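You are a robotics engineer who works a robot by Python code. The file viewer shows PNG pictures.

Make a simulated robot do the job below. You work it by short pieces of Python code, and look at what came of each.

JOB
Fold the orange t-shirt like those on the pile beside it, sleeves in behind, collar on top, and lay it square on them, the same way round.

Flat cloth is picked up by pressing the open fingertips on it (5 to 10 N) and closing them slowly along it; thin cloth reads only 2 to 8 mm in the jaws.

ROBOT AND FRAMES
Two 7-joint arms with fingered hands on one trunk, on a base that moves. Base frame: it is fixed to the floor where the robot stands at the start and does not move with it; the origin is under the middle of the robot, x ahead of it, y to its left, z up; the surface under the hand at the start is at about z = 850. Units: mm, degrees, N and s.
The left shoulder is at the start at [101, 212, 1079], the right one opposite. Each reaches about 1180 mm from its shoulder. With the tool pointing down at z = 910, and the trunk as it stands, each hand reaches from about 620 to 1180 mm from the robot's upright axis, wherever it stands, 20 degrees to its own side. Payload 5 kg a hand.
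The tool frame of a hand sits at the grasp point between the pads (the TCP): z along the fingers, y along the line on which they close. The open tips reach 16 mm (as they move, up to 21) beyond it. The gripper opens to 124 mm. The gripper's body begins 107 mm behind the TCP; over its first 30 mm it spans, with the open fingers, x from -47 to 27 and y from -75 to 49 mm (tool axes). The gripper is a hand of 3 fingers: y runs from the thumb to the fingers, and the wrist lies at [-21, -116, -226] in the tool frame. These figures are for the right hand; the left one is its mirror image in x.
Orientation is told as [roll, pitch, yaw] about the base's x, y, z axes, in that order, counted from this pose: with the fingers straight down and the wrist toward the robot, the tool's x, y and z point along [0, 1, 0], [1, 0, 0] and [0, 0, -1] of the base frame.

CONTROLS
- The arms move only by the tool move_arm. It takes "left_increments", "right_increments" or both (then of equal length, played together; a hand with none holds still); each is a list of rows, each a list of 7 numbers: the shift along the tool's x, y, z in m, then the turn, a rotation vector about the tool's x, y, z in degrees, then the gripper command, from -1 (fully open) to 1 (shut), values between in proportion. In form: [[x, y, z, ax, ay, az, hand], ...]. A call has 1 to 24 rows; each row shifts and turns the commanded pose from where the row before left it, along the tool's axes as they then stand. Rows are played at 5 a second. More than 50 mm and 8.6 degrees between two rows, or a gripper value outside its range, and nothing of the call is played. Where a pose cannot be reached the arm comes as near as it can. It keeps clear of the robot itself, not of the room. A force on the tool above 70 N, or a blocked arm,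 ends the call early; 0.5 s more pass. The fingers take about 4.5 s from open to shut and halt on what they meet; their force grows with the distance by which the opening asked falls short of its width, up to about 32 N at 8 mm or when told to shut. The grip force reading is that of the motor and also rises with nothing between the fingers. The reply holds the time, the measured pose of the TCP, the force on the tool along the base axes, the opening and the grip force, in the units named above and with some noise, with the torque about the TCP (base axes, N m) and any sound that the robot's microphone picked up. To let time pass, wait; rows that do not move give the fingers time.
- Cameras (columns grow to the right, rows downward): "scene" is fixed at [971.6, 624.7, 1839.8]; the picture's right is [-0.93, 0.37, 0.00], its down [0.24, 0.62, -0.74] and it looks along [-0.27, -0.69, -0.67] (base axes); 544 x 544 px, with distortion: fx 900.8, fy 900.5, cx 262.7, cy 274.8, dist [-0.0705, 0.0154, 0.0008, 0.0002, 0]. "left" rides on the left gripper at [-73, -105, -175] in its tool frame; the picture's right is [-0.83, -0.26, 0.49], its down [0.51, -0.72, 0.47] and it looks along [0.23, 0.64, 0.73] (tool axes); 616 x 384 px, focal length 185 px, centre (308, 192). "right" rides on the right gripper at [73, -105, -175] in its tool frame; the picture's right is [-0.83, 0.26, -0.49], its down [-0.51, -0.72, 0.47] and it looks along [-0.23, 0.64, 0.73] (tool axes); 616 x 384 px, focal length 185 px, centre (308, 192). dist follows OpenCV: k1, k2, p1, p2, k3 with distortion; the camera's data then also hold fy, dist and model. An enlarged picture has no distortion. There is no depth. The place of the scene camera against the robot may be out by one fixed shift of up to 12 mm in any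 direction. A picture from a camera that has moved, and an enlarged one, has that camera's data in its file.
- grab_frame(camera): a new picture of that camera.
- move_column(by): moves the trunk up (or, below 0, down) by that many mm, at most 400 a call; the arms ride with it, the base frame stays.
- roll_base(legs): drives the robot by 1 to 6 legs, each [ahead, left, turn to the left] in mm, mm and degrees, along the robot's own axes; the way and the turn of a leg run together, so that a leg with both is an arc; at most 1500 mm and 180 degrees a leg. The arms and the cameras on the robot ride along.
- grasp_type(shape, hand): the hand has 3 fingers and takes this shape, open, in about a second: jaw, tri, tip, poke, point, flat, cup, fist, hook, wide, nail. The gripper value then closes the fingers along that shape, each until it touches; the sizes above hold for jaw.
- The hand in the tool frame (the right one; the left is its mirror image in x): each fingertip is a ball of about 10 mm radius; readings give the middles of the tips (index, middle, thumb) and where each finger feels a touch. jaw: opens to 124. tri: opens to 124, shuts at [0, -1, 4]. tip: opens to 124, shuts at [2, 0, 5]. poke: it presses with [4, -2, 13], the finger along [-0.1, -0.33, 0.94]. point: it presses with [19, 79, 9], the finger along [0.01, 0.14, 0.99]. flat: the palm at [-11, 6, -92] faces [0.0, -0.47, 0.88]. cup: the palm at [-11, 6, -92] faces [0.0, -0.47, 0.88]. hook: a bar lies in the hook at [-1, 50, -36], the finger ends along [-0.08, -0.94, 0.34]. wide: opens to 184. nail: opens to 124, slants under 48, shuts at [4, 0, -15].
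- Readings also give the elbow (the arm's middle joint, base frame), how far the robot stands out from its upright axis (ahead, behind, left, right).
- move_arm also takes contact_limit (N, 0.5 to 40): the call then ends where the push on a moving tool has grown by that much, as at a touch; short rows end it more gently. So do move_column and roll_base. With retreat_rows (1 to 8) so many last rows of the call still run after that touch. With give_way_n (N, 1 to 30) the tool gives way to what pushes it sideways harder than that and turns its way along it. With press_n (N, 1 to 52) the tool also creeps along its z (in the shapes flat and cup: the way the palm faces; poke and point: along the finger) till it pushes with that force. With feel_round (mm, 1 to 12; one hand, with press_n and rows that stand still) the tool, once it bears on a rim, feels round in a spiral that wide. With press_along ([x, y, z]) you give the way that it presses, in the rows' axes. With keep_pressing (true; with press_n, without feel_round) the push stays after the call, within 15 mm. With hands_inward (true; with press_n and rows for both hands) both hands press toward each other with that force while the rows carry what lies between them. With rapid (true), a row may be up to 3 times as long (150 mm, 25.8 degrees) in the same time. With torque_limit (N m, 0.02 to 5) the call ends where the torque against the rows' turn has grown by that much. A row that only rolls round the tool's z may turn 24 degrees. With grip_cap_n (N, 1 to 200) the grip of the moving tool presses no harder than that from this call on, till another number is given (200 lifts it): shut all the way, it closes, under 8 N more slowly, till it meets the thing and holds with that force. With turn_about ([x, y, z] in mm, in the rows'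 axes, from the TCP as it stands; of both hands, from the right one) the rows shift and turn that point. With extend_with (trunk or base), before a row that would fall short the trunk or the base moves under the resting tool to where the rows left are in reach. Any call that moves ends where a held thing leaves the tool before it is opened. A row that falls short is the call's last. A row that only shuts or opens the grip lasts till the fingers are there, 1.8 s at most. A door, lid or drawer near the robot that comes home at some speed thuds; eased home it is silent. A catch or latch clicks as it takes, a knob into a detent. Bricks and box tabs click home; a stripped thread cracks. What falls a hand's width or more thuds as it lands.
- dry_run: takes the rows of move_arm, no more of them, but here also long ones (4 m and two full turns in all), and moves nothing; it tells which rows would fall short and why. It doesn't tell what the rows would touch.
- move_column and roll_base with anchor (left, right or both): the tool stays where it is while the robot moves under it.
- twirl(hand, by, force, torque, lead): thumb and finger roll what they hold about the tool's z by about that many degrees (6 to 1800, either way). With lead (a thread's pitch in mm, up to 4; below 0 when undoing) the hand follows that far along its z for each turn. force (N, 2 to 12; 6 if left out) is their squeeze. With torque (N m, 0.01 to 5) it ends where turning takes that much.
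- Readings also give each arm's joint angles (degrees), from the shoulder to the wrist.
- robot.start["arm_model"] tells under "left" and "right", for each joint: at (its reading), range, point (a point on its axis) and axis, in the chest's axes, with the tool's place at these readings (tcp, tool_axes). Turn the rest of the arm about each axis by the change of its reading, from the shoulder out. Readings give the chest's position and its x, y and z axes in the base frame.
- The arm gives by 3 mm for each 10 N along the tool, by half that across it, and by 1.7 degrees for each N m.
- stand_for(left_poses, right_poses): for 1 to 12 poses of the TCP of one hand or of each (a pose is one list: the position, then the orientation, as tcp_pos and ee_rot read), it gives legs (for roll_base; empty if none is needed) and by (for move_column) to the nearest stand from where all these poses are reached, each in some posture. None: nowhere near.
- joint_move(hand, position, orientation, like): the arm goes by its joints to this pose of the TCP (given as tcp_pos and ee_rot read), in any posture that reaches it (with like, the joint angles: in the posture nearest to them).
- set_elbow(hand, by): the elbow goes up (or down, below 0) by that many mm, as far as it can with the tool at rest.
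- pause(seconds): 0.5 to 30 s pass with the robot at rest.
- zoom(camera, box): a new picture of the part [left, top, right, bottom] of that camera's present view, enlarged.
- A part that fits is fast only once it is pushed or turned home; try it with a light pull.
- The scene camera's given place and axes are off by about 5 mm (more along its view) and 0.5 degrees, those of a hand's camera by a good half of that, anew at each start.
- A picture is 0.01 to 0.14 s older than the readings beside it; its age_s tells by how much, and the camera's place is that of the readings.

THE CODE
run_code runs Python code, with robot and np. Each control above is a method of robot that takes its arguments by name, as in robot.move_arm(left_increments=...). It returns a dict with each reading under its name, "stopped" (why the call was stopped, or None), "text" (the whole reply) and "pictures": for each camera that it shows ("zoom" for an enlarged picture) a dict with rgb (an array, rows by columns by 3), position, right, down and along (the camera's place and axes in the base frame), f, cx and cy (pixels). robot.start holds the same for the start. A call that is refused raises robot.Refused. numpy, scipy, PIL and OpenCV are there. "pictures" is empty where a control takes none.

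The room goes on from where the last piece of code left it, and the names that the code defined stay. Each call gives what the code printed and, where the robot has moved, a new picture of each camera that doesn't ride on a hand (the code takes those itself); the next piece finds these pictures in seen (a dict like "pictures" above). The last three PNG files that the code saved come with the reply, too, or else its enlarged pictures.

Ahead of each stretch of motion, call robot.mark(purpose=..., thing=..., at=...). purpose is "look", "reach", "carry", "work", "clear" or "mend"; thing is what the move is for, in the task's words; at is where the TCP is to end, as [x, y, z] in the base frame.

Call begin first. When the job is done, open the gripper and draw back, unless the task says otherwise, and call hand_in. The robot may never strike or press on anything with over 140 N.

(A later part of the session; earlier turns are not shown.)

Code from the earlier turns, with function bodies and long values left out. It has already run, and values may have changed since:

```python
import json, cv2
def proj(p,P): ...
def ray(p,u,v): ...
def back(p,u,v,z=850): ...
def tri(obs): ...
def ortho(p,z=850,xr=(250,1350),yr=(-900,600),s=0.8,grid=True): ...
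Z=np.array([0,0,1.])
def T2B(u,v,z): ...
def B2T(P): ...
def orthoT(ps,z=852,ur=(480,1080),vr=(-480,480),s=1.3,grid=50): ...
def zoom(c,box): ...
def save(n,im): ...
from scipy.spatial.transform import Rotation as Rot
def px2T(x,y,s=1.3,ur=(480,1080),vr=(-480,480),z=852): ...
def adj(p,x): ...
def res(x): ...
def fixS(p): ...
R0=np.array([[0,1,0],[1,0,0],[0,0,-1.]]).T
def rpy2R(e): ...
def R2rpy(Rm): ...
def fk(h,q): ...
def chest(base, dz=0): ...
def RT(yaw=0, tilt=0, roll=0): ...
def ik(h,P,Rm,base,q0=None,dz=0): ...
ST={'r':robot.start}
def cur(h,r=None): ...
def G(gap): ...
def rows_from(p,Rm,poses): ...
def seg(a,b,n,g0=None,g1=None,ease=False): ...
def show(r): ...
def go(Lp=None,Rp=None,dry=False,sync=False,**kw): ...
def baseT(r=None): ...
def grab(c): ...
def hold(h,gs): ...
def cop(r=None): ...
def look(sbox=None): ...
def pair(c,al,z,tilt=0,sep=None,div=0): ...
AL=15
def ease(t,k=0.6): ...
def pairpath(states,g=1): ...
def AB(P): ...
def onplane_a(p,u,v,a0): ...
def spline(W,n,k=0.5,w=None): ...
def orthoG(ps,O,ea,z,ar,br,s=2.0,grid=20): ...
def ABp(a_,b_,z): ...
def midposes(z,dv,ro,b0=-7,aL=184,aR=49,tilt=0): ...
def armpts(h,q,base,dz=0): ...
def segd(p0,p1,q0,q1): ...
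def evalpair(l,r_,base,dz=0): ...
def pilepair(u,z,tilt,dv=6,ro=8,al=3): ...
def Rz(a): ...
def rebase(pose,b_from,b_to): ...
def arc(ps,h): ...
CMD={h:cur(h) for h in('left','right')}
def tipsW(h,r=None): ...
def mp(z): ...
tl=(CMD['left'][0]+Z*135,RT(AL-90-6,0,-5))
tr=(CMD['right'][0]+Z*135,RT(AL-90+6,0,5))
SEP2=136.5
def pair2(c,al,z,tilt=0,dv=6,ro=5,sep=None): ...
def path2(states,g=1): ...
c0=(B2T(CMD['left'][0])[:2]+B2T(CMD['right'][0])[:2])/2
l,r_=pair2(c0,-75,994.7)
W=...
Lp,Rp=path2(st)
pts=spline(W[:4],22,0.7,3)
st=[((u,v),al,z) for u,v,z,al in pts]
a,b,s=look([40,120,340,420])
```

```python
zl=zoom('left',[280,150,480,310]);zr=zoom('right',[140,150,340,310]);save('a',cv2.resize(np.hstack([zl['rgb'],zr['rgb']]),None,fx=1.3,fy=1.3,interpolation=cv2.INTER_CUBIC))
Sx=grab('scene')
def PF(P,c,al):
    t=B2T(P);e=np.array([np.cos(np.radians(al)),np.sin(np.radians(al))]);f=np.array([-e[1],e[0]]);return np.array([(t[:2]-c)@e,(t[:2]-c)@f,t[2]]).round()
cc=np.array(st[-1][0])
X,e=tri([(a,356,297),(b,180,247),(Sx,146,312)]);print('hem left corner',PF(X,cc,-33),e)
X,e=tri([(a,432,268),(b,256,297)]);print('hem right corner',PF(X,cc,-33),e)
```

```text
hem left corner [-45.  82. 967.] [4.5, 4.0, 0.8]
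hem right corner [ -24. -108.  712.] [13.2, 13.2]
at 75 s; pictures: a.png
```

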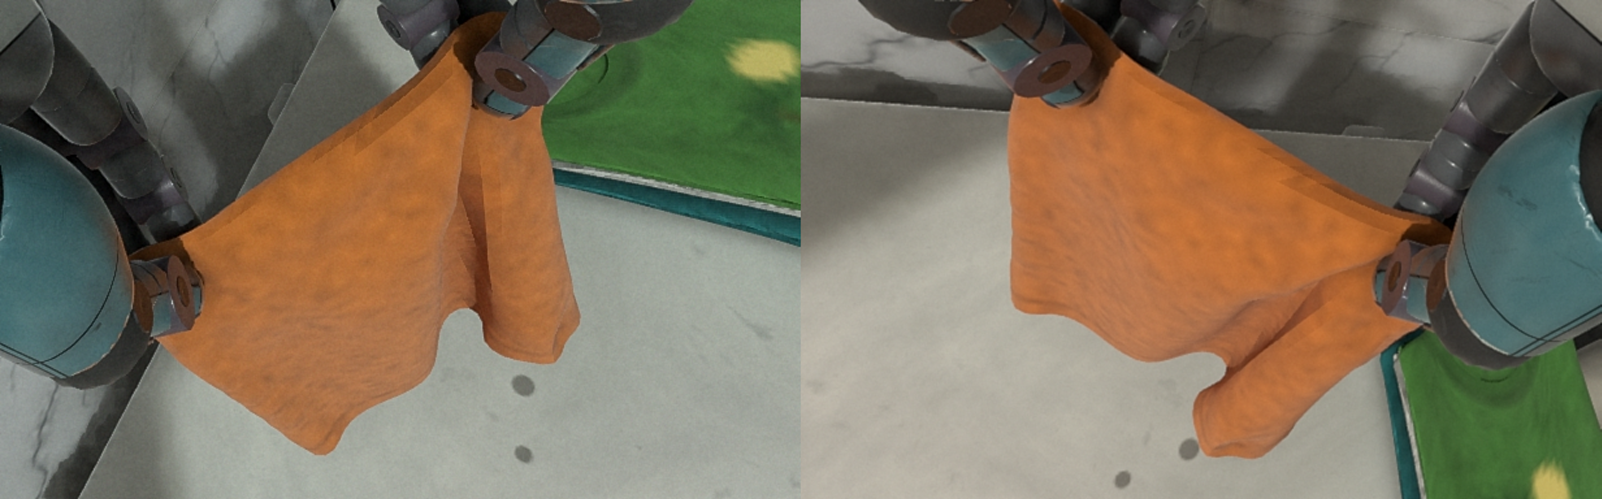

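```python
W2=[(844.6,-40,1165,-33,0,136.5),(866,-170,1163,-12,4,139),(893,-288,1150,3,10,141)]
pts=spline(W2,18,0.8,3)
st=[((u,v),al,z,t,6,5,sp) for u,v,z,al,t,sp in pts]
Lp,Rp=path2(st)
for stt in (st[-1],((900,-288),3,1081,10,6,5,141)):
  for h,p in zip(('left','right'),pair2(*stt)):
    q,e,m,el=ik(h,*p,baseT());print(h,q.round(),round(e),round(m),el.round())
d=robot.dry_run(left_increments=rows_from(*CMD['left'],Lp),right_increments=rows_from(*CMD['right'],Rp));print(d['text'].split('\n')[:2])
if d['text'].startswith('every row'):
    r=go(Lp,Rp)
    a,b,s=look([60,40,340,320])
    save('c',np.hstack([orthoT(a,z=903,ur=(580,920),vr=(-440,-160),s=2.2,grid=20),orthoT(b,z=903,ur=(580,920),vr=(-440,-160),s=2.2,grid=20)]))
```

```text
left [139.   9. -75.  63.  51. -89.  66.] 0 26 [ 604.  219. 1193.]
right [130.  24. -51.  48.  75. -76.  -9.] 0 39 [ 370. -370. 1132.]
left [135.  11. -77.  67.  48. -87.  69.] 0 28 [ 615.  231. 1154.]
right [125.  26. -51.  53.  74. -72.  -8.] 0 43 [ 362. -383. 1088.]
['every row is in reach', 'left fingertips at the last pose, as now bent (base frame): [[757.0, -538.0, 1148.0], [766.0, -518.0, 1147.0], [740.0, -521.0, 1146.0]]']
t 79.5 stopped: None
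  left uvz [ 887.4 -217.2 1149.2] rpy [-3.7 -9.9 -3.6] F [ 0.8 -0.6  0. ] gap 6.3 gf 31.7 q [146  10 -88  62  62 -83  69] el [ 588.  230. 1238.]
  right uvz [ 900.4 -357.3 1149.9] rpy [ 4.  -9.7  9.1] F [ 0.1  0.9 -0.5] gap 4.5 gf 31.8 q [138  26 -72  45  93 -68  -9] el [ 349. -373. 1180.]
at 81 s; pictures: scene, a.png, b.png, c.png
```

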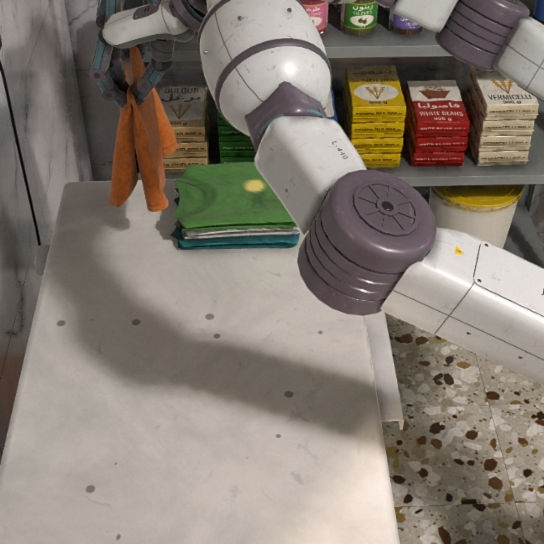

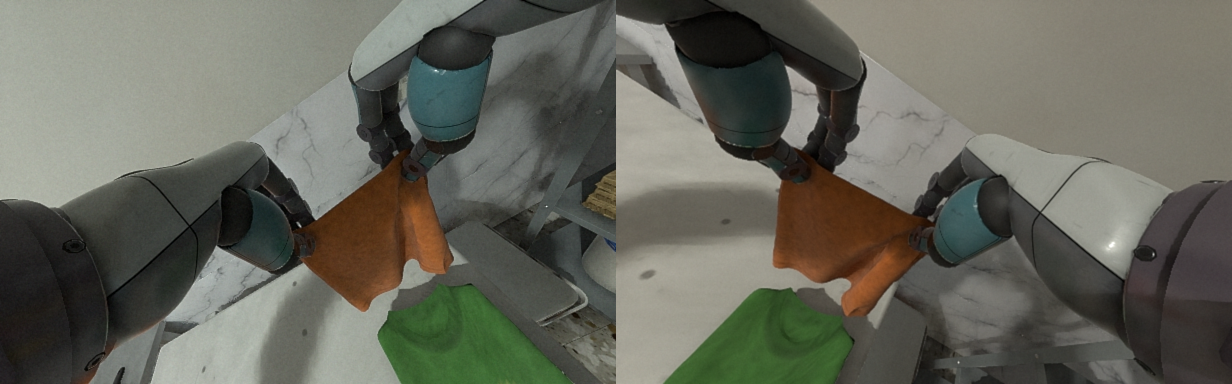

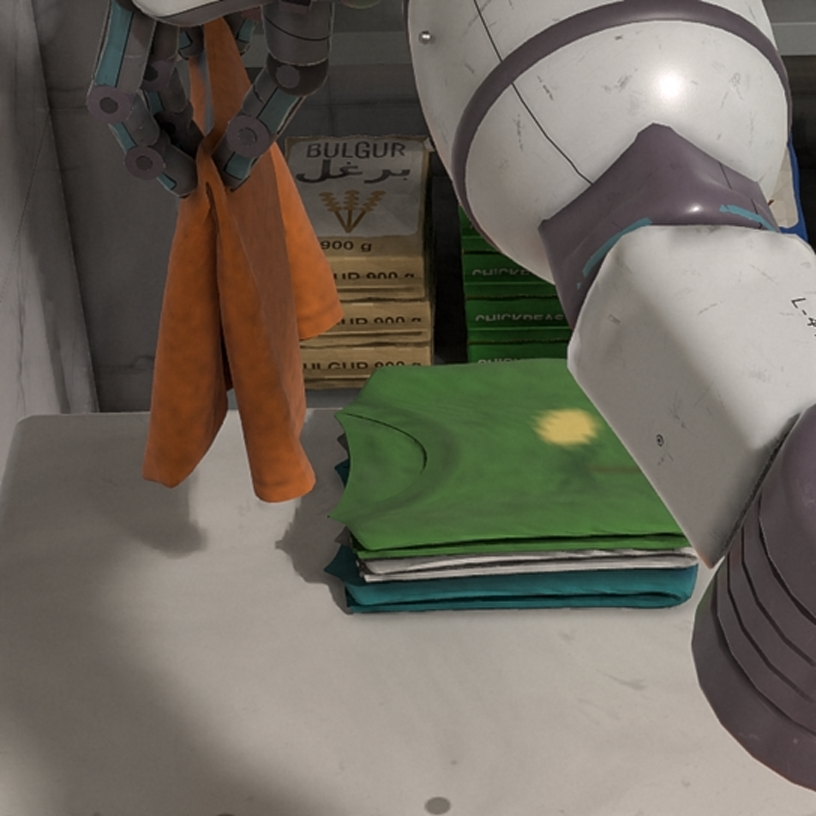

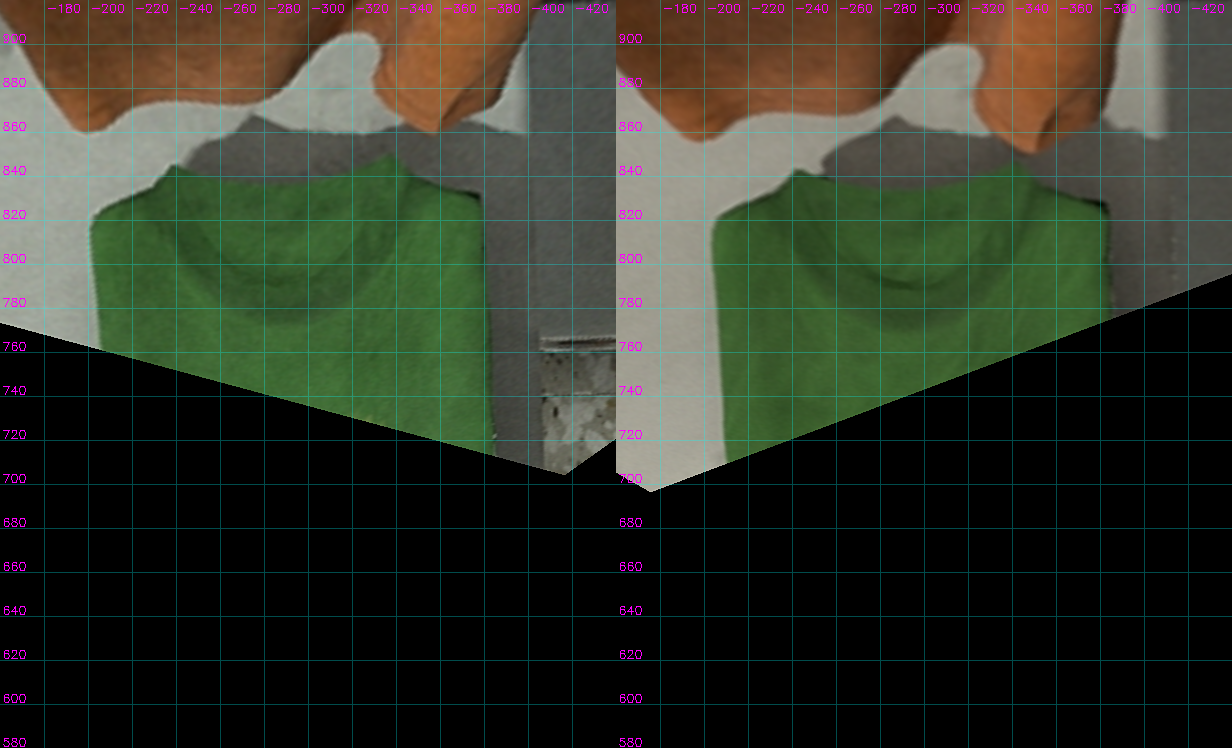

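```python
ALP=2.8
def vline(u): return -292.5-(820-u)*np.tan(np.radians(ALP))
def lay(W,n,k=0.6,g=1):
    pts=spline(W,n,k,2);return path2([((u,vline(u)),ALP,z,t,6,5,141) for u,z,t in pts],g)
robot.mark(purpose='carry',thing='orange t-shirt, laid on the pile',at=[float(x) for x in pair2((641,vline(641)),ALP,926)[1][0]])
Lp,Rp=lay([(893,1150,10),(903,1112,10),(895,1084,11),(860,1077,13),(820,1067,16),(790,1049,19)],20)
r=go(Lp,Rp)
a,b,s=look([100,60,340,300])
```

```text
t 85.3 stopped: None
  left uvz [ 785.2 -223.2 1048.2] rpy [ -3.  -18.9  -3.7] F [ 0.9 -1.6  0.2] gap 6.3 gf 32.1 q [143  14 -94  89  50 -89  92] el [ 605.  265. 1207.]
  right uvz [ 796.7 -364.  1049.8] rpy [  3.1 -18.6   9.3] F [ 0.2  1.7 -0.3] gap 4.2 gf 31.9 q [127  49 -72  83  86 -52   5] el [ 207. -491. 1090.]
at 86 s; pictures: scene, a.png, b.png
```

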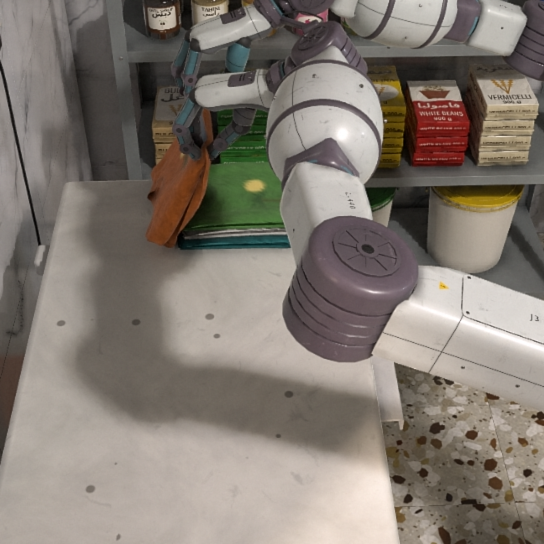

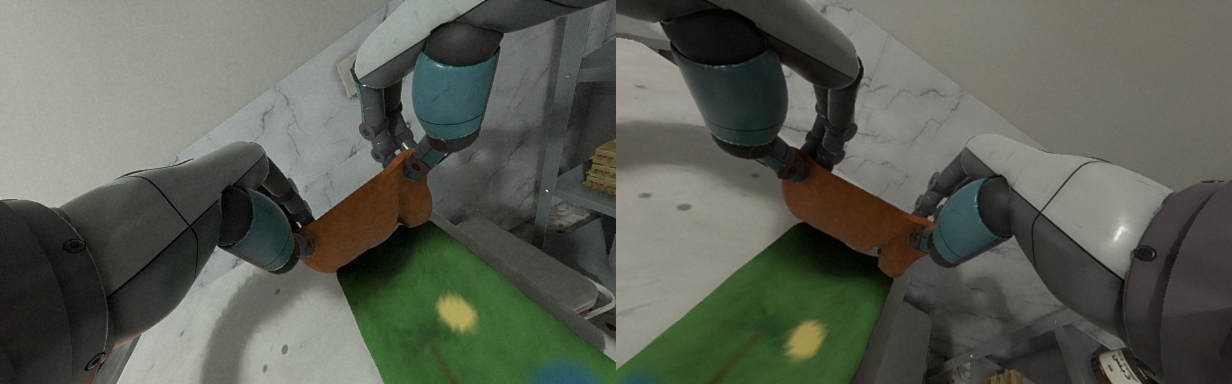

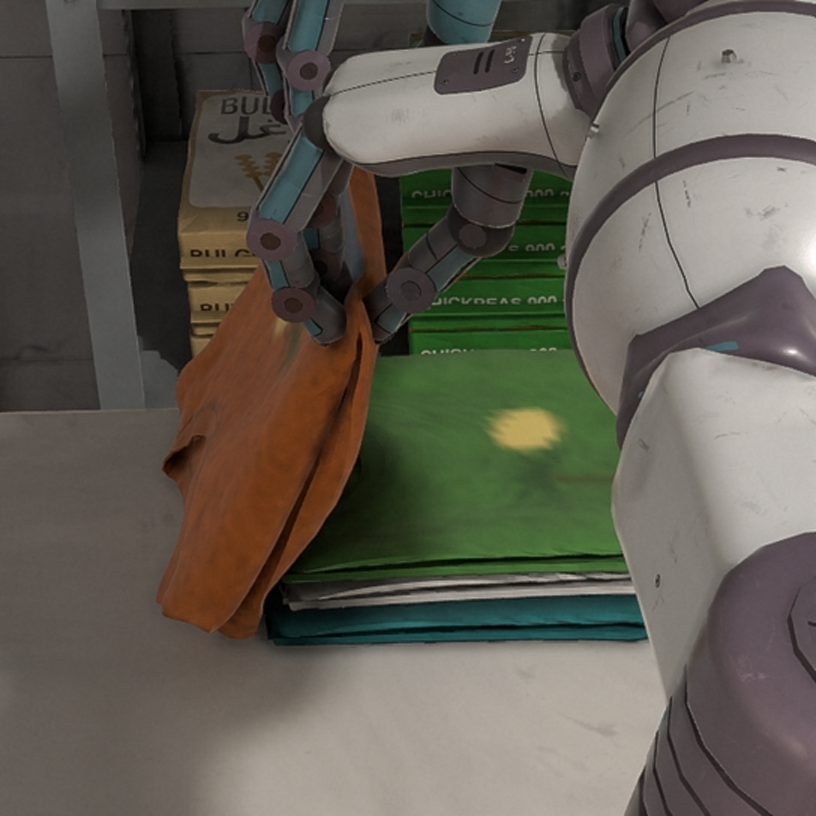

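```python
Lp,Rp=lay([(790,1049,19),(760,1027,22),(720,993,26),(680,957,31),(660,941,33)],16)
d=robot.dry_run(left_increments=rows_from(*CMD['left'],Lp),right_increments=rows_from(*CMD['right'],Rp));print(d['text'].split('\n')[:2])
if d['text'].startswith('every row'):
    r=go(Lp,Rp)
    a,b,s=look([130,100,340,310])
    save('c',orthoT(s,z=920,ur=(580,920),vr=(-440,-160),s=2.2,grid=20))
```

```text
['every row is in reach', 'left fingertips at the last pose, as now bent (base frame): [[536.0, -463.0, 944.0], [546.0, -445.0, 943.0], [523.0, -447.0, 934.0]]']
t 89.2 stopped: None
  left uvz [ 655.4 -229.3  940.2] rpy [ -0.6 -32.7  -4.7] F [ 1.6 -1.8  0.4] gap 5.9 gf 32.2 q [ 139    8 -103  107   34 -104  112] el [ 601.  211. 1173.]
  right uvz [ 665.9 -371.8  942.9] rpy [  0.9 -32.5  10.2] F [ 1.2  2.7 -1.1] gap 4.2 gf 32.5 q [110  71 -72 110  72 -26  16] el [  25. -534. 1038.]
at 89 s; pictures: scene, a.png, b.png, c.png
```

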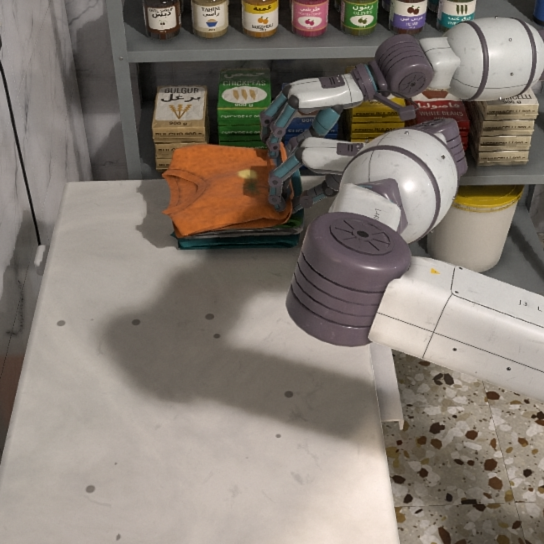

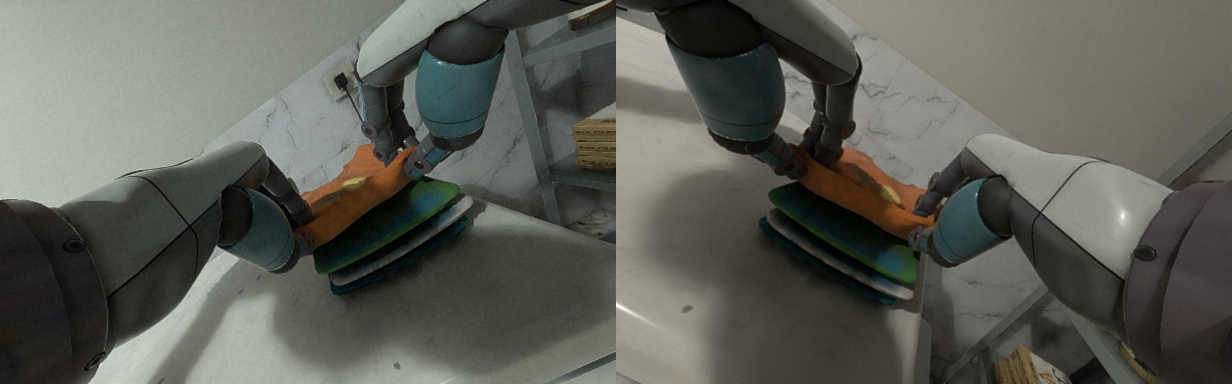

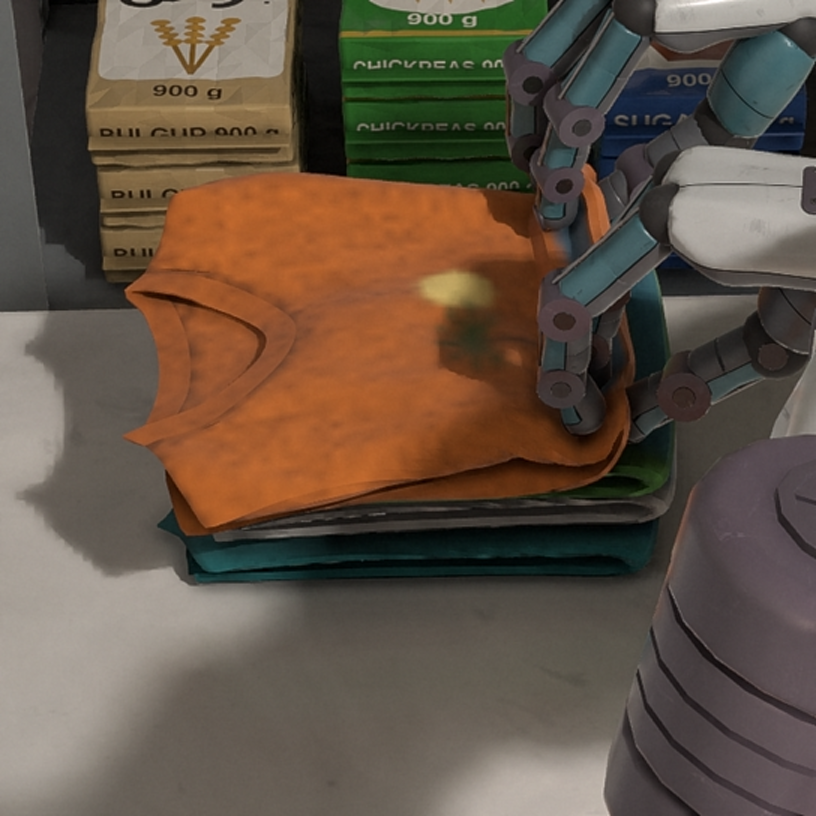

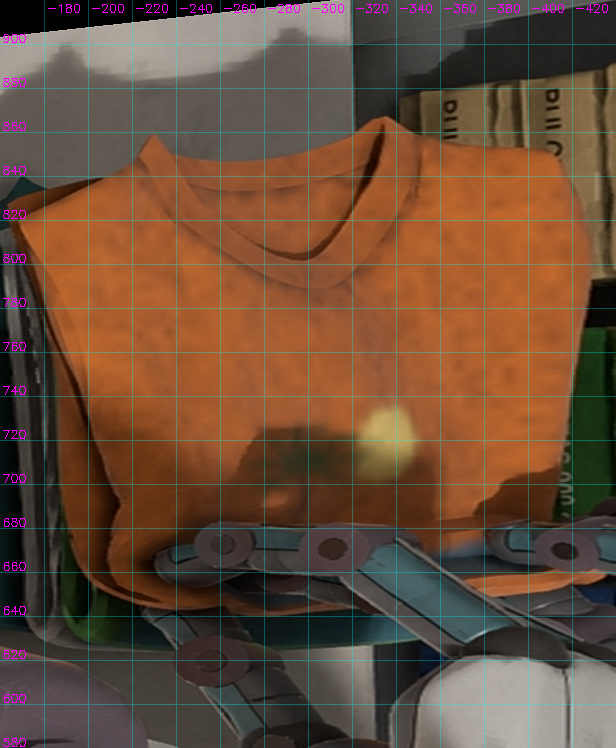

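```python
zl=zoom('left',[290,130,490,300]);zr=zoom('right',[130,130,330,310]);save('a',cv2.resize(np.hstack([zl['rgb'],zr['rgb']]),None,fx=1.4,fy=1.4,interpolation=cv2.INTER_CUBIC))
zs=fixS(zoom('scene',[155,135,295,275]));save('b',cv2.resize(zs['rgb'],None,fx=2,fy=2,interpolation=cv2.INTER_CUBIC))
```

```text
at 89 s; pictures: a.png, b.png
```

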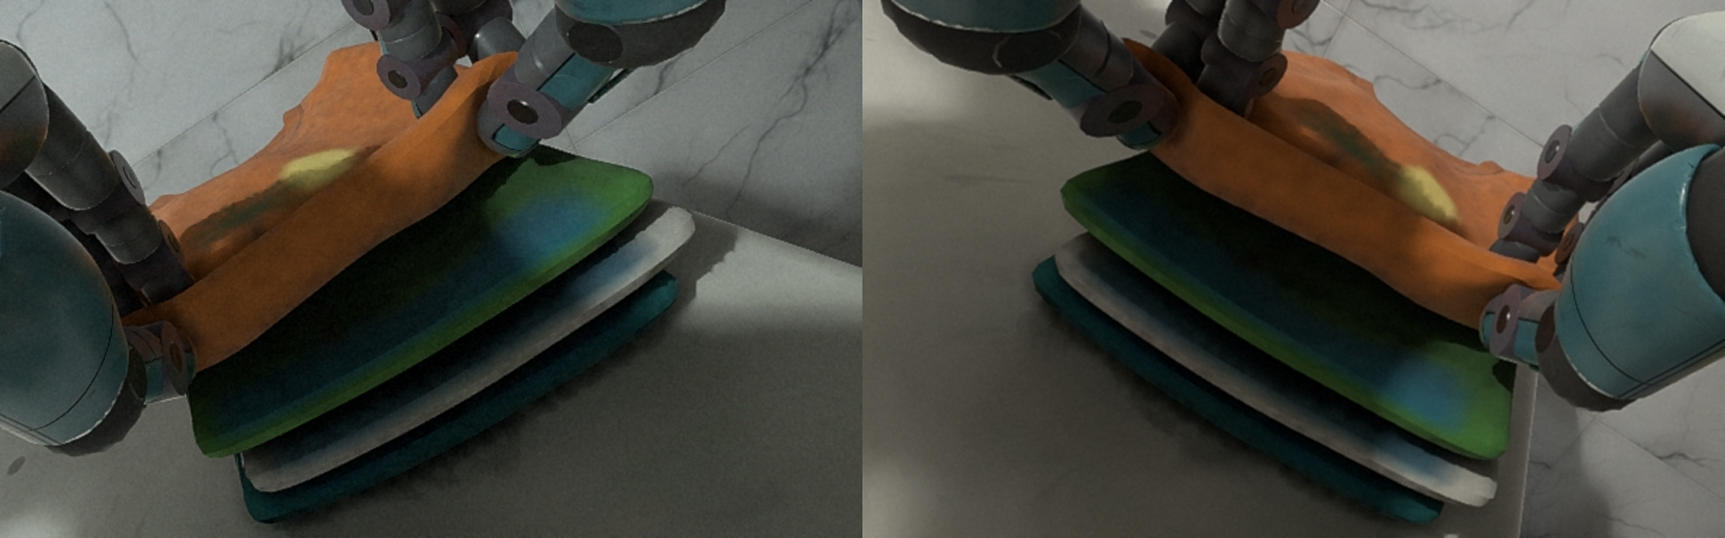

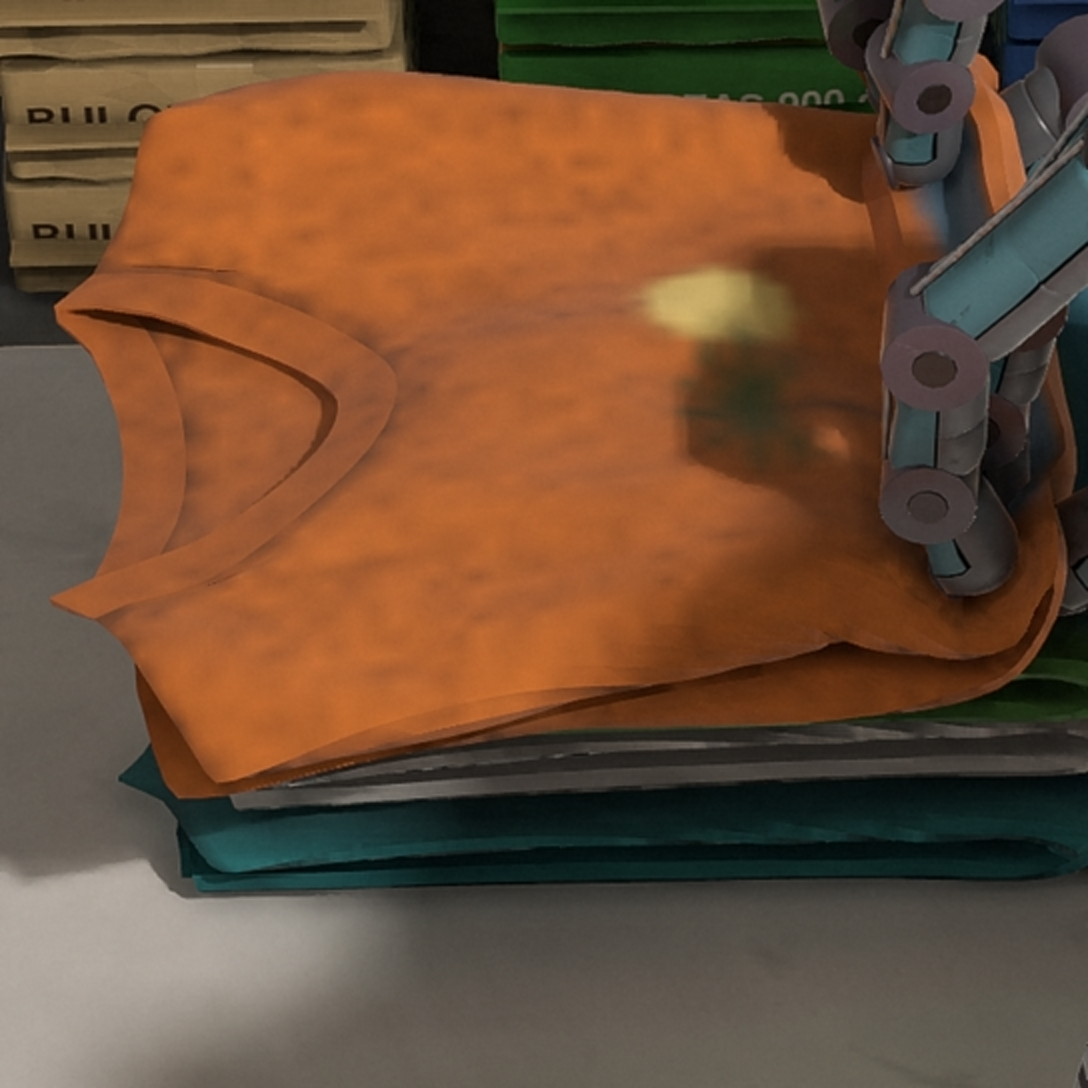

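```python
for n,o in (('right tip',[(zs,28.5,154),(zl,287/1.4,115/1.4),(zr,628/1.4,162/1.4)]),('right tip2',[(zs,28.5,154),(zl,287/1.4,115/1.4)]),('right shoulder',[(zs,76,57.5),(zl,329/1.4,52/1.4)]),('left tip',[(zs,26,300.5),(zl,160/1.4,197/1.4)]),('left tip r',[(zs,26,300.5),(zr,510/1.4,88/1.4)]),('sun',[(zs,358,152),(zl,322/1.4,168/1.4),(zr,560/1.4,195/1.4)])):
    X,e=tri(o);print(n,B2T(X).round(),e)
for z in(895,905,915,925): print(z,'left shoulder',B2T(back(zs,110,391,z)).round(),'hem corner',B2T(back(zs,86,398,z)).round())
print('green fold corners', [B2T(tri(o)[0]).round() for o in ([(zl,208/1.4,455/1.4),(zr,200/1.4,195/1.4)],[(zl,654/1.4,187/1.4),(zr,640/1.4,455/1.4)])])
for z in (890,900): print(z,[B2T(back(zr,u/1.4,v/1.4,z)).round() for u,v in((200,195),(400,345),(635,458))],[B2T(back(zl,u/1.4,v/1.4,z)).round() for u,v in((208,455),(460,325),(654,190))])
```

```text
right tip [ 864. -324.  924.] [3.3, 2.6, 1.8]
right tip2 [ 864. -323.  925.] [2.7, 2.7]
right shoulder [ 845. -363.  950.] [2.0, 2.0]
left tip [ 856. -219.  926.] [1.8, 1.8]
left tip r [ 858. -226.  922.] [0.7, 0.7]
sun [ 717. -310.  935.] [3.1, 1.5, 1.9]
895 left shoulder [ 822. -199.  895.] hem corner [ 832. -194.  895.]
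905 left shoulder [ 821. -187.  905.] hem corner [ 831. -182.  905.]
915 left shoulder [ 819. -174.  915.] hem corner [ 829. -170.  915.]
925 left shoulder [ 818. -162.  925.] hem corner [ 828. -158.  925.]
green fold corners [array([ 630., -219.,  899.]), array([ 657., -397.,  885.])]
890 [array([ 640., -211.,  890.]), array([ 631., -300.,  890.]), array([ 646., -393.,  890.])] [array([ 643., -214.,  890.]), array([ 639., -314.,  890.]), array([ 652., -393.,  890.])]
900 [array([ 629., -220.,  900.]), array([ 620., -302.,  900.]), array([ 634., -389.,  900.])] [array([ 630., -219.,  900.]), array([ 627., -312.,  900.]), array([ 639., -385.,  900.])]
at 89 s; pictures: none, as the robot has not moved
```

```python
Wf=np.array([(660,vline(660),ALP,941,33),(650,-303.5,0.8,937,34),(642,-305,-0.2,932,35.5),(638,-305.5,0.0,927,37)])
pts=spline(Wf[:,[0,3,1,2,4]],9,0.6,2)
st=[((u,v),al,z,t,6,5,140) for u,z,v,al,t in pts]
Lp,Rp=path2(st)
d=robot.dry_run(left_increments=rows_from(*CMD['left'],Lp),right_increments=rows_from(*CMD['right'],Rp));print(d['text'].split('\n')[:2])
def pilelook():
    zl=zoom('left',[290,130,490,300]);zr=zoom('right',[130,130,330,310]);save('a',cv2.resize(np.hstack([zl['rgb'],zr['rgb']]),None,fx=1.4,fy=1.4,interpolation=cv2.INTER_CUBIC))
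    zs=fixS(zoom('scene',[155,125,315,285]));save('b',cv2.resize(zs['rgb'],None,fx=2,fy=2,interpolation=cv2.INTER_CUBIC));return zl,zr,zs
if d['text'].startswith('every row'):
    r=go(Lp,Rp)
    zl,zr,zs=pilelook()
```

```text
['every row is in reach', 'left fingertips at the last pose, as now bent (base frame): [[516.0, -463.0, 930.0], [527.0, -444.0, 931.0], [505.0, -445.0, 919.0]]']
t 91.5 stopped: None
  left uvz [ 636.4 -234.2  928.5] rpy [ -0.3 -37.   -7.9] F [ 1.8 -0.6  5.7] gap 5.9 gf 32.2 q [ 138    7 -106  110   29 -106  114] el [ 599.  199. 1170.]
  right uvz [ 640.2 -375.6  929.5] rpy [  0.4 -36.4   7.9] F [1.4 2.3 0. ] gap 4.2 gf 31.8 q [104  75 -69 114  57 -20  29] el [ -12. -533. 1034.]
at 92 s; pictures: scene, a.png, b.png
```

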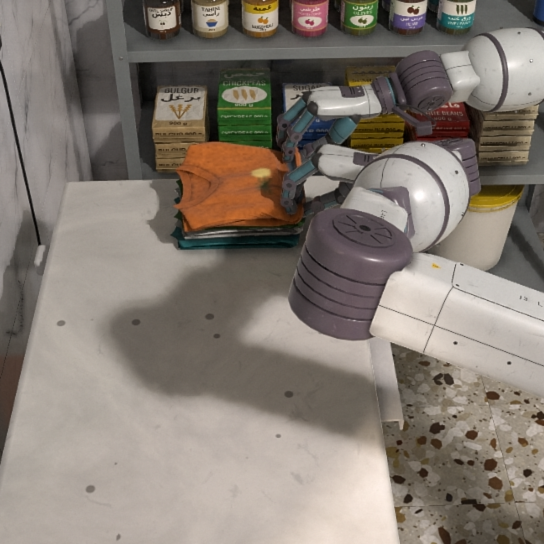

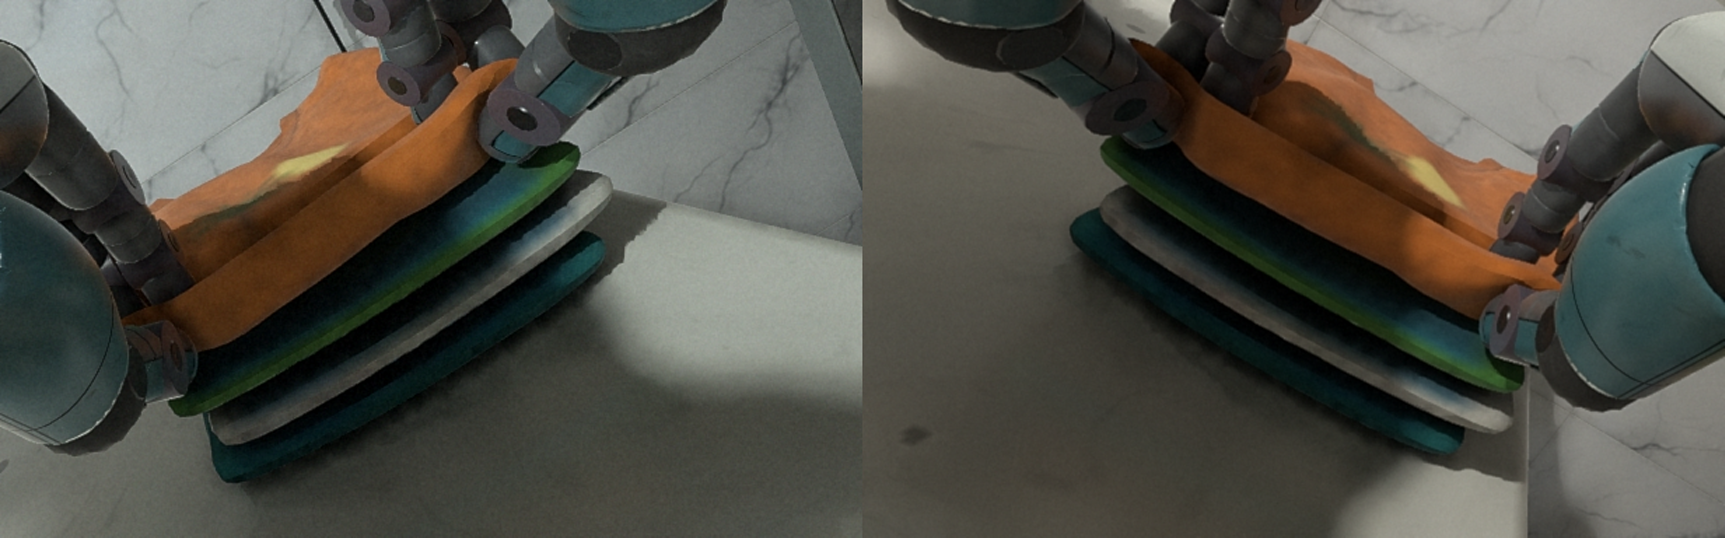

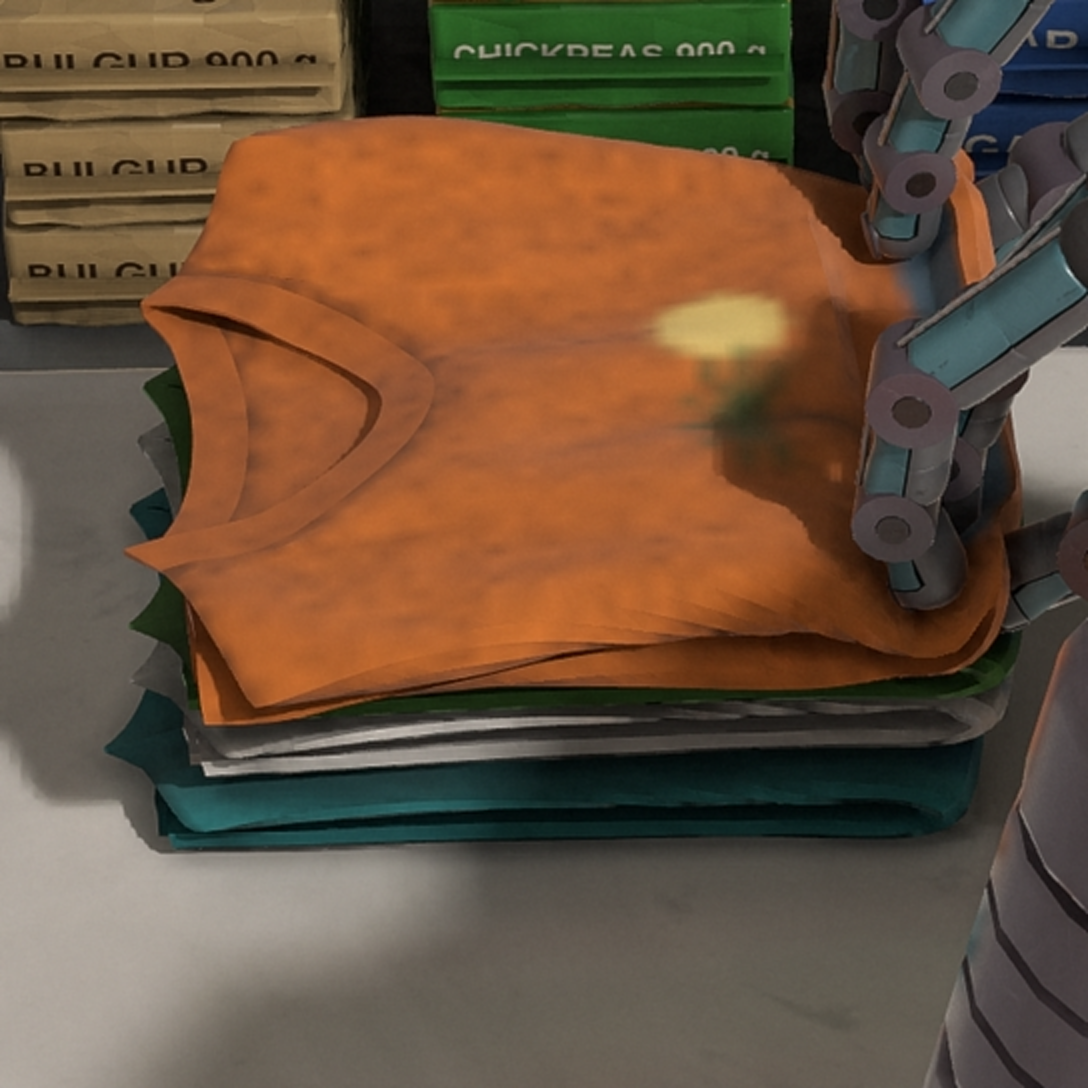

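```python
robot.mark(purpose='clear',thing='orange t-shirt',at=[float(x) for x in pair2((595,-305),0,1010)[1][0]])
W=[(638,930,37,G(6)),(638,932,37,G(12)),(637.5,934,37,G(18)),(637,936,37,G(24)),(636,938,37,G(30)),(635,940,37,G(36)),(633,942,37,G(40)),(629,945,36,G(43)),(622,951,34,G(46)),(613,961,31,G(48)),(605,975,27,G(50)),(599,992,23,G(50)),(596,1005,20,G(50)),(595,1010,19,G(50))]
st=[((u,-305.5),0,z,t,6,5,140) for u,z,t,g in W]
Lp,Rp=path2(st,[w[3] for w in W])
d=robot.dry_run(left_increments=rows_from(*CMD['left'],Lp),right_increments=rows_from(*CMD['right'],Rp));print(d['text'].split('\n')[:2])
if d['text'].startswith('every row'):
    r=go(Lp,Rp)
    zl,zr,zs=pilelook()
```

```text
['every row is in reach', 'left fingertips at the last pose, as now bent (base frame): [[477.0, -448.0, 1009.0], [488.0, -429.0, 1009.0], [463.0, -429.0, 1004.0]]']
t 94.7 stopped: None
  left uvz [ 594.3 -233.7 1009.5] rpy [ -2.9 -18.9  -6.6] F [ 0.7  0.1 -0.2] gap 48.6 gf 0.0 q [ 141   10  -90  109   50 -104  107] el [ 599.  223. 1196.]
  right uvz [ 597.8 -375.8 1011.6] rpy [  3.1 -18.6   6.7] F [ 0.5  0.7 -0.7] gap 46.5 gf 0.1 q [120  74 -68 113  84 -50  16] el [   7. -536. 1072.]
at 95 s; pictures: scene, a.png, b.png
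```

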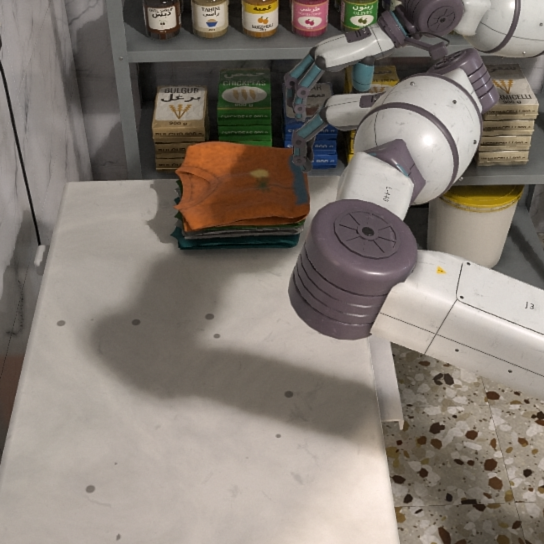

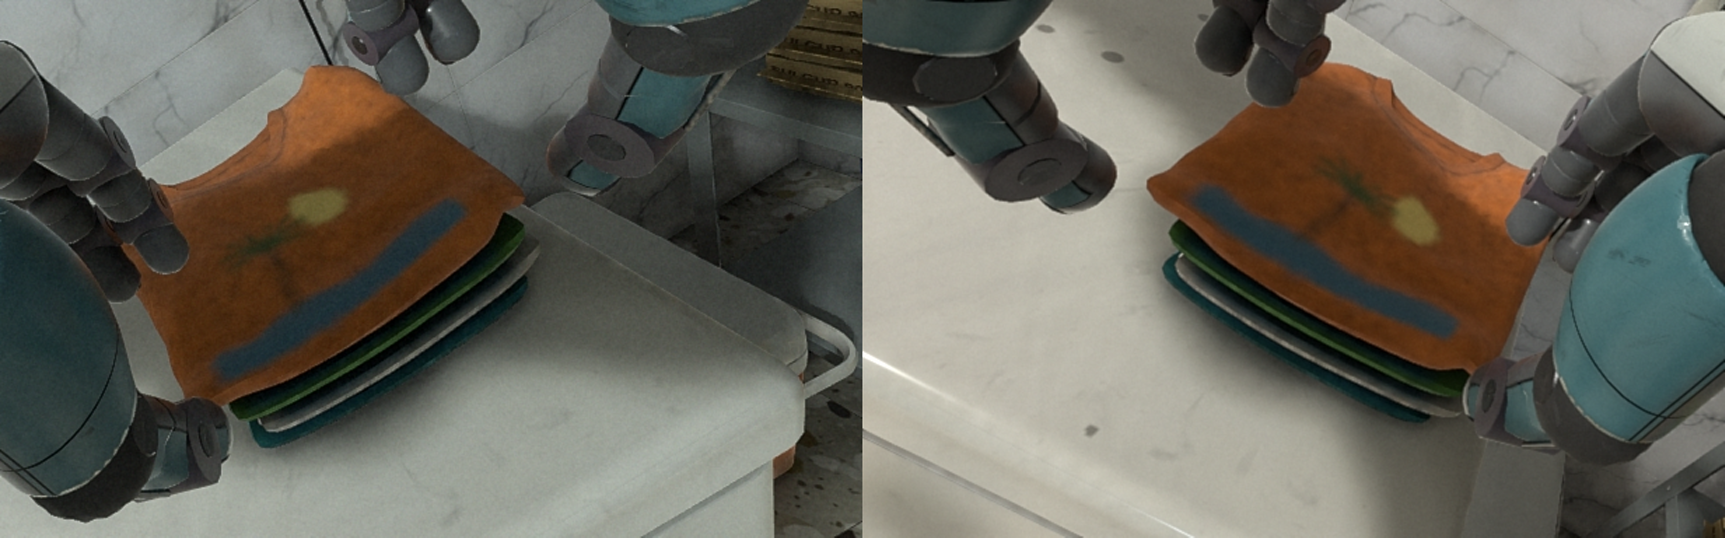

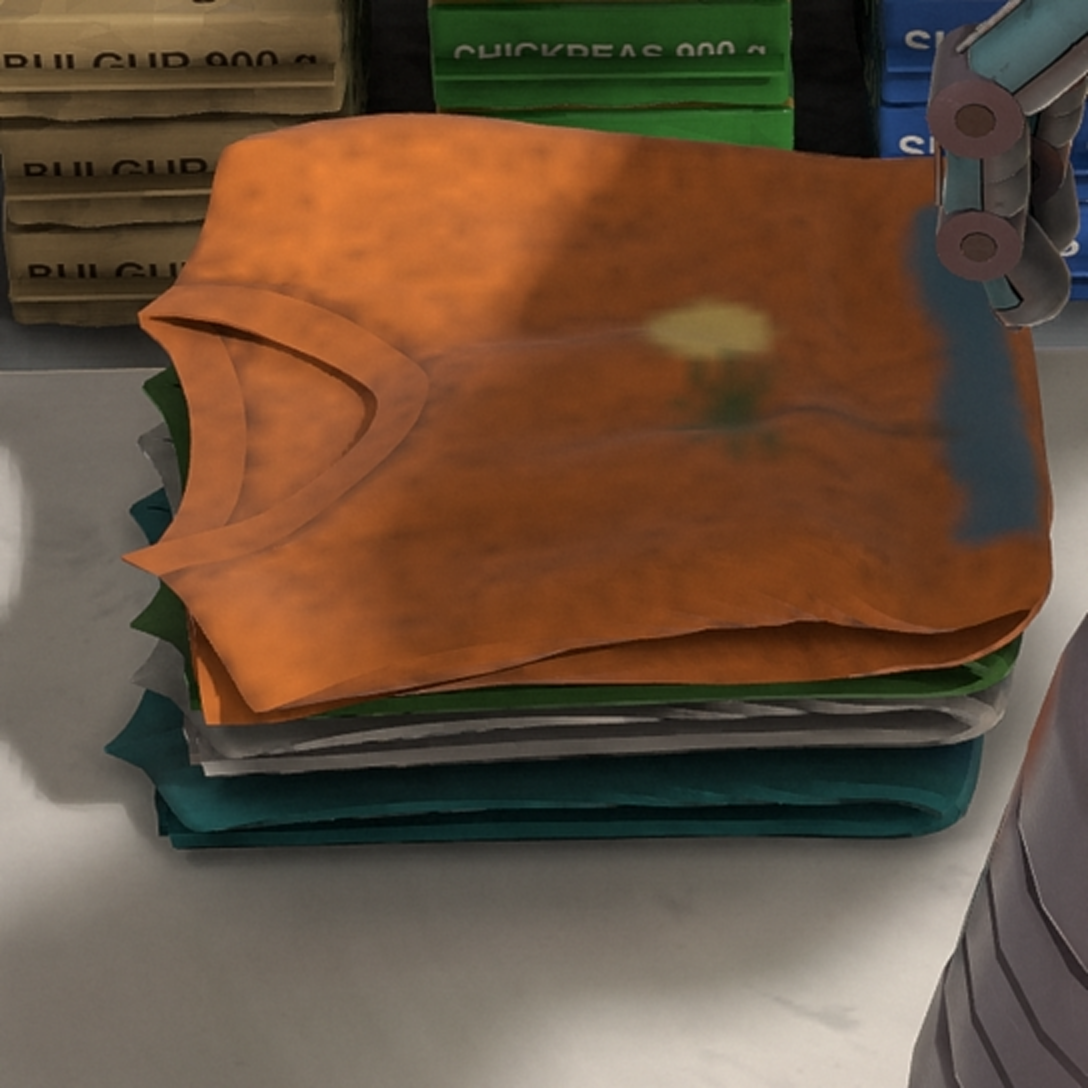

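```python
L_=lambda x,y:(zl,x/1.4,y/1.4);R_=lambda x,y:(zr,(x-862)/1.4,y/1.4);S_=lambda x,y:(zs,x/2,y/2)
for n,o in (('right tip',[S_(139,316),L_(270,112),R_(1498,153)]),('left tip',[S_(122,559),R_(1389,80)]),('right shoulder',[S_(225,148),L_(307,69)]),('sun',[S_(712,330),L_(317,207),R_(1414,221)]),('palm',[S_(732,402),L_(262,247),R_(1352,186)]),('near-left',[S_(1045,600),L_(186,399),R_(1148,183)]),('band left',[S_(1000,542),L_(218,372),R_(1198,198)]),('near-right',[L_(524,198),R_(1474,374)]),('green near-left',[S_(1018,660),L_(234,412),R_(1170,232)])):
    X,e=tri(o);print(n,B2T(X).round(),e)
save('c',np.hstack([orthoT(zl,z=930,ur=(580,900),vr=(-440,-160),s=2.2,grid=20),orthoT(zr,z=930,ur=(580,900),vr=(-440,-160),s=2.2,grid=20)]))
```

```text
right tip [ 843. -338.  924.] [0.9, 2.5, 2.2]
left tip [ 840. -233.  927.] [0.4, 0.4]
right shoulder [ 821. -371.  951.] [2.1, 2.1]
sun [ 697. -315.  935.] [1.0, 2.5, 2.2]
palm [ 690. -276.  939.] [3.3, 2.2, 1.7]
near-left [ 619. -208.  936.] [2.5, 4.2, 2.4]
band left [ 627. -227.  936.] [0.5, 2.2, 2.4]
near-right [ 622. -384.  935.] [1.8, 1.8]
green near-left [ 624. -220.  907.] [2.0, 3.2, 2.0]
at 95 s; pictures: c.png
```

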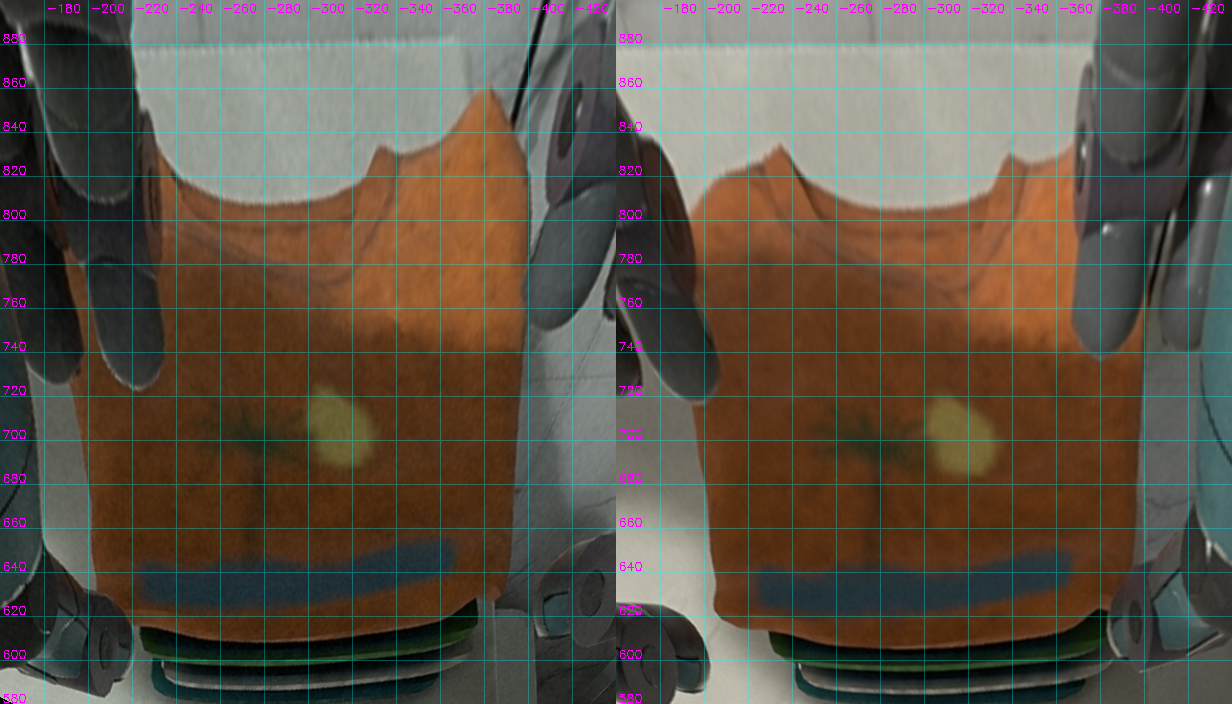

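```python
CMD={h:cur(h) for h in('left','right')}
tl=(T2B(620,120,1080),RT(-15,5));tr=(T2B(790,-490,1010),RT(40,24))
for h,p in(('left',tl),('right',tr)):
    q,e,m,el=ik(h,*p,baseT(),ST['r'][h+'_joint angles']);print(h,q.round(),round(e),round(m),el.round())
Lp=seg(CMD['left'],tl,14,G(50),-1,True);Rp=seg(CMD['right'],tr,14,G(50),G(50),True)
d=robot.dry_run(left_increments=rows_from(*CMD['left'],Lp),right_increments=rows_from(*CMD['right'],Rp));print(d['text'].split('\n')[:2])
if d['text'].startswith('every row'):
    robot.mark(purpose='look',thing='right side of the orange t-shirt on the pile',at=[float(x) for x in tr[0]])
    r=go(Lp,Rp)
    b=grab('right');save('a',b['rgb'])
    uv=proj(b,T2B(730,-330,905));print(uv)
    zr=zoom('right',[max(0,uv[0]-110),max(0,uv[1]-75),uv[0]+110,min(384,uv[1]+75)]);save('b',cv2.resize(zr['rgb'],None,fx=2,fy=2,interpolation=cv2.INTER_CUBIC))
```

```text
left [142.  56. -73. 133.  74. -99.  78.] 0 11 [ 549.  596. 1166.]
right [113.  37. -37.  49. 101. -80. -56.] 0 35 [ 281. -448. 1014.]
['every row is in reach', 'left fingertips at the last pose, as now bent (base frame): [[644.0, -142.0, 1078.0], [658.0, -123.0, 1078.0], [591.0, -94.0, 1073.0]]']
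t 98.0 stopped: None
  left uvz [ 618.8  119.9 1079.4] rpy [  0.   -5.3 -14.9] F [ 0.8 -0.   0.1] gap 110.9 gf 0.1 q [146  56 -79 132  75 -96  78] el [ 537.  603. 1187.]
  right uvz [ 789.7 -490.8 1010.4] rpy [  0.  -23.9  39.8] F [ 0.5  0.3 -0.4] gap 46.5 gf 0.1 q [121  42 -60  47 120 -73 -60] el [ 258. -463. 1061.]
[177.85091913 199.34591764]
at 98 s; pictures: scene, a.png, b.png
```

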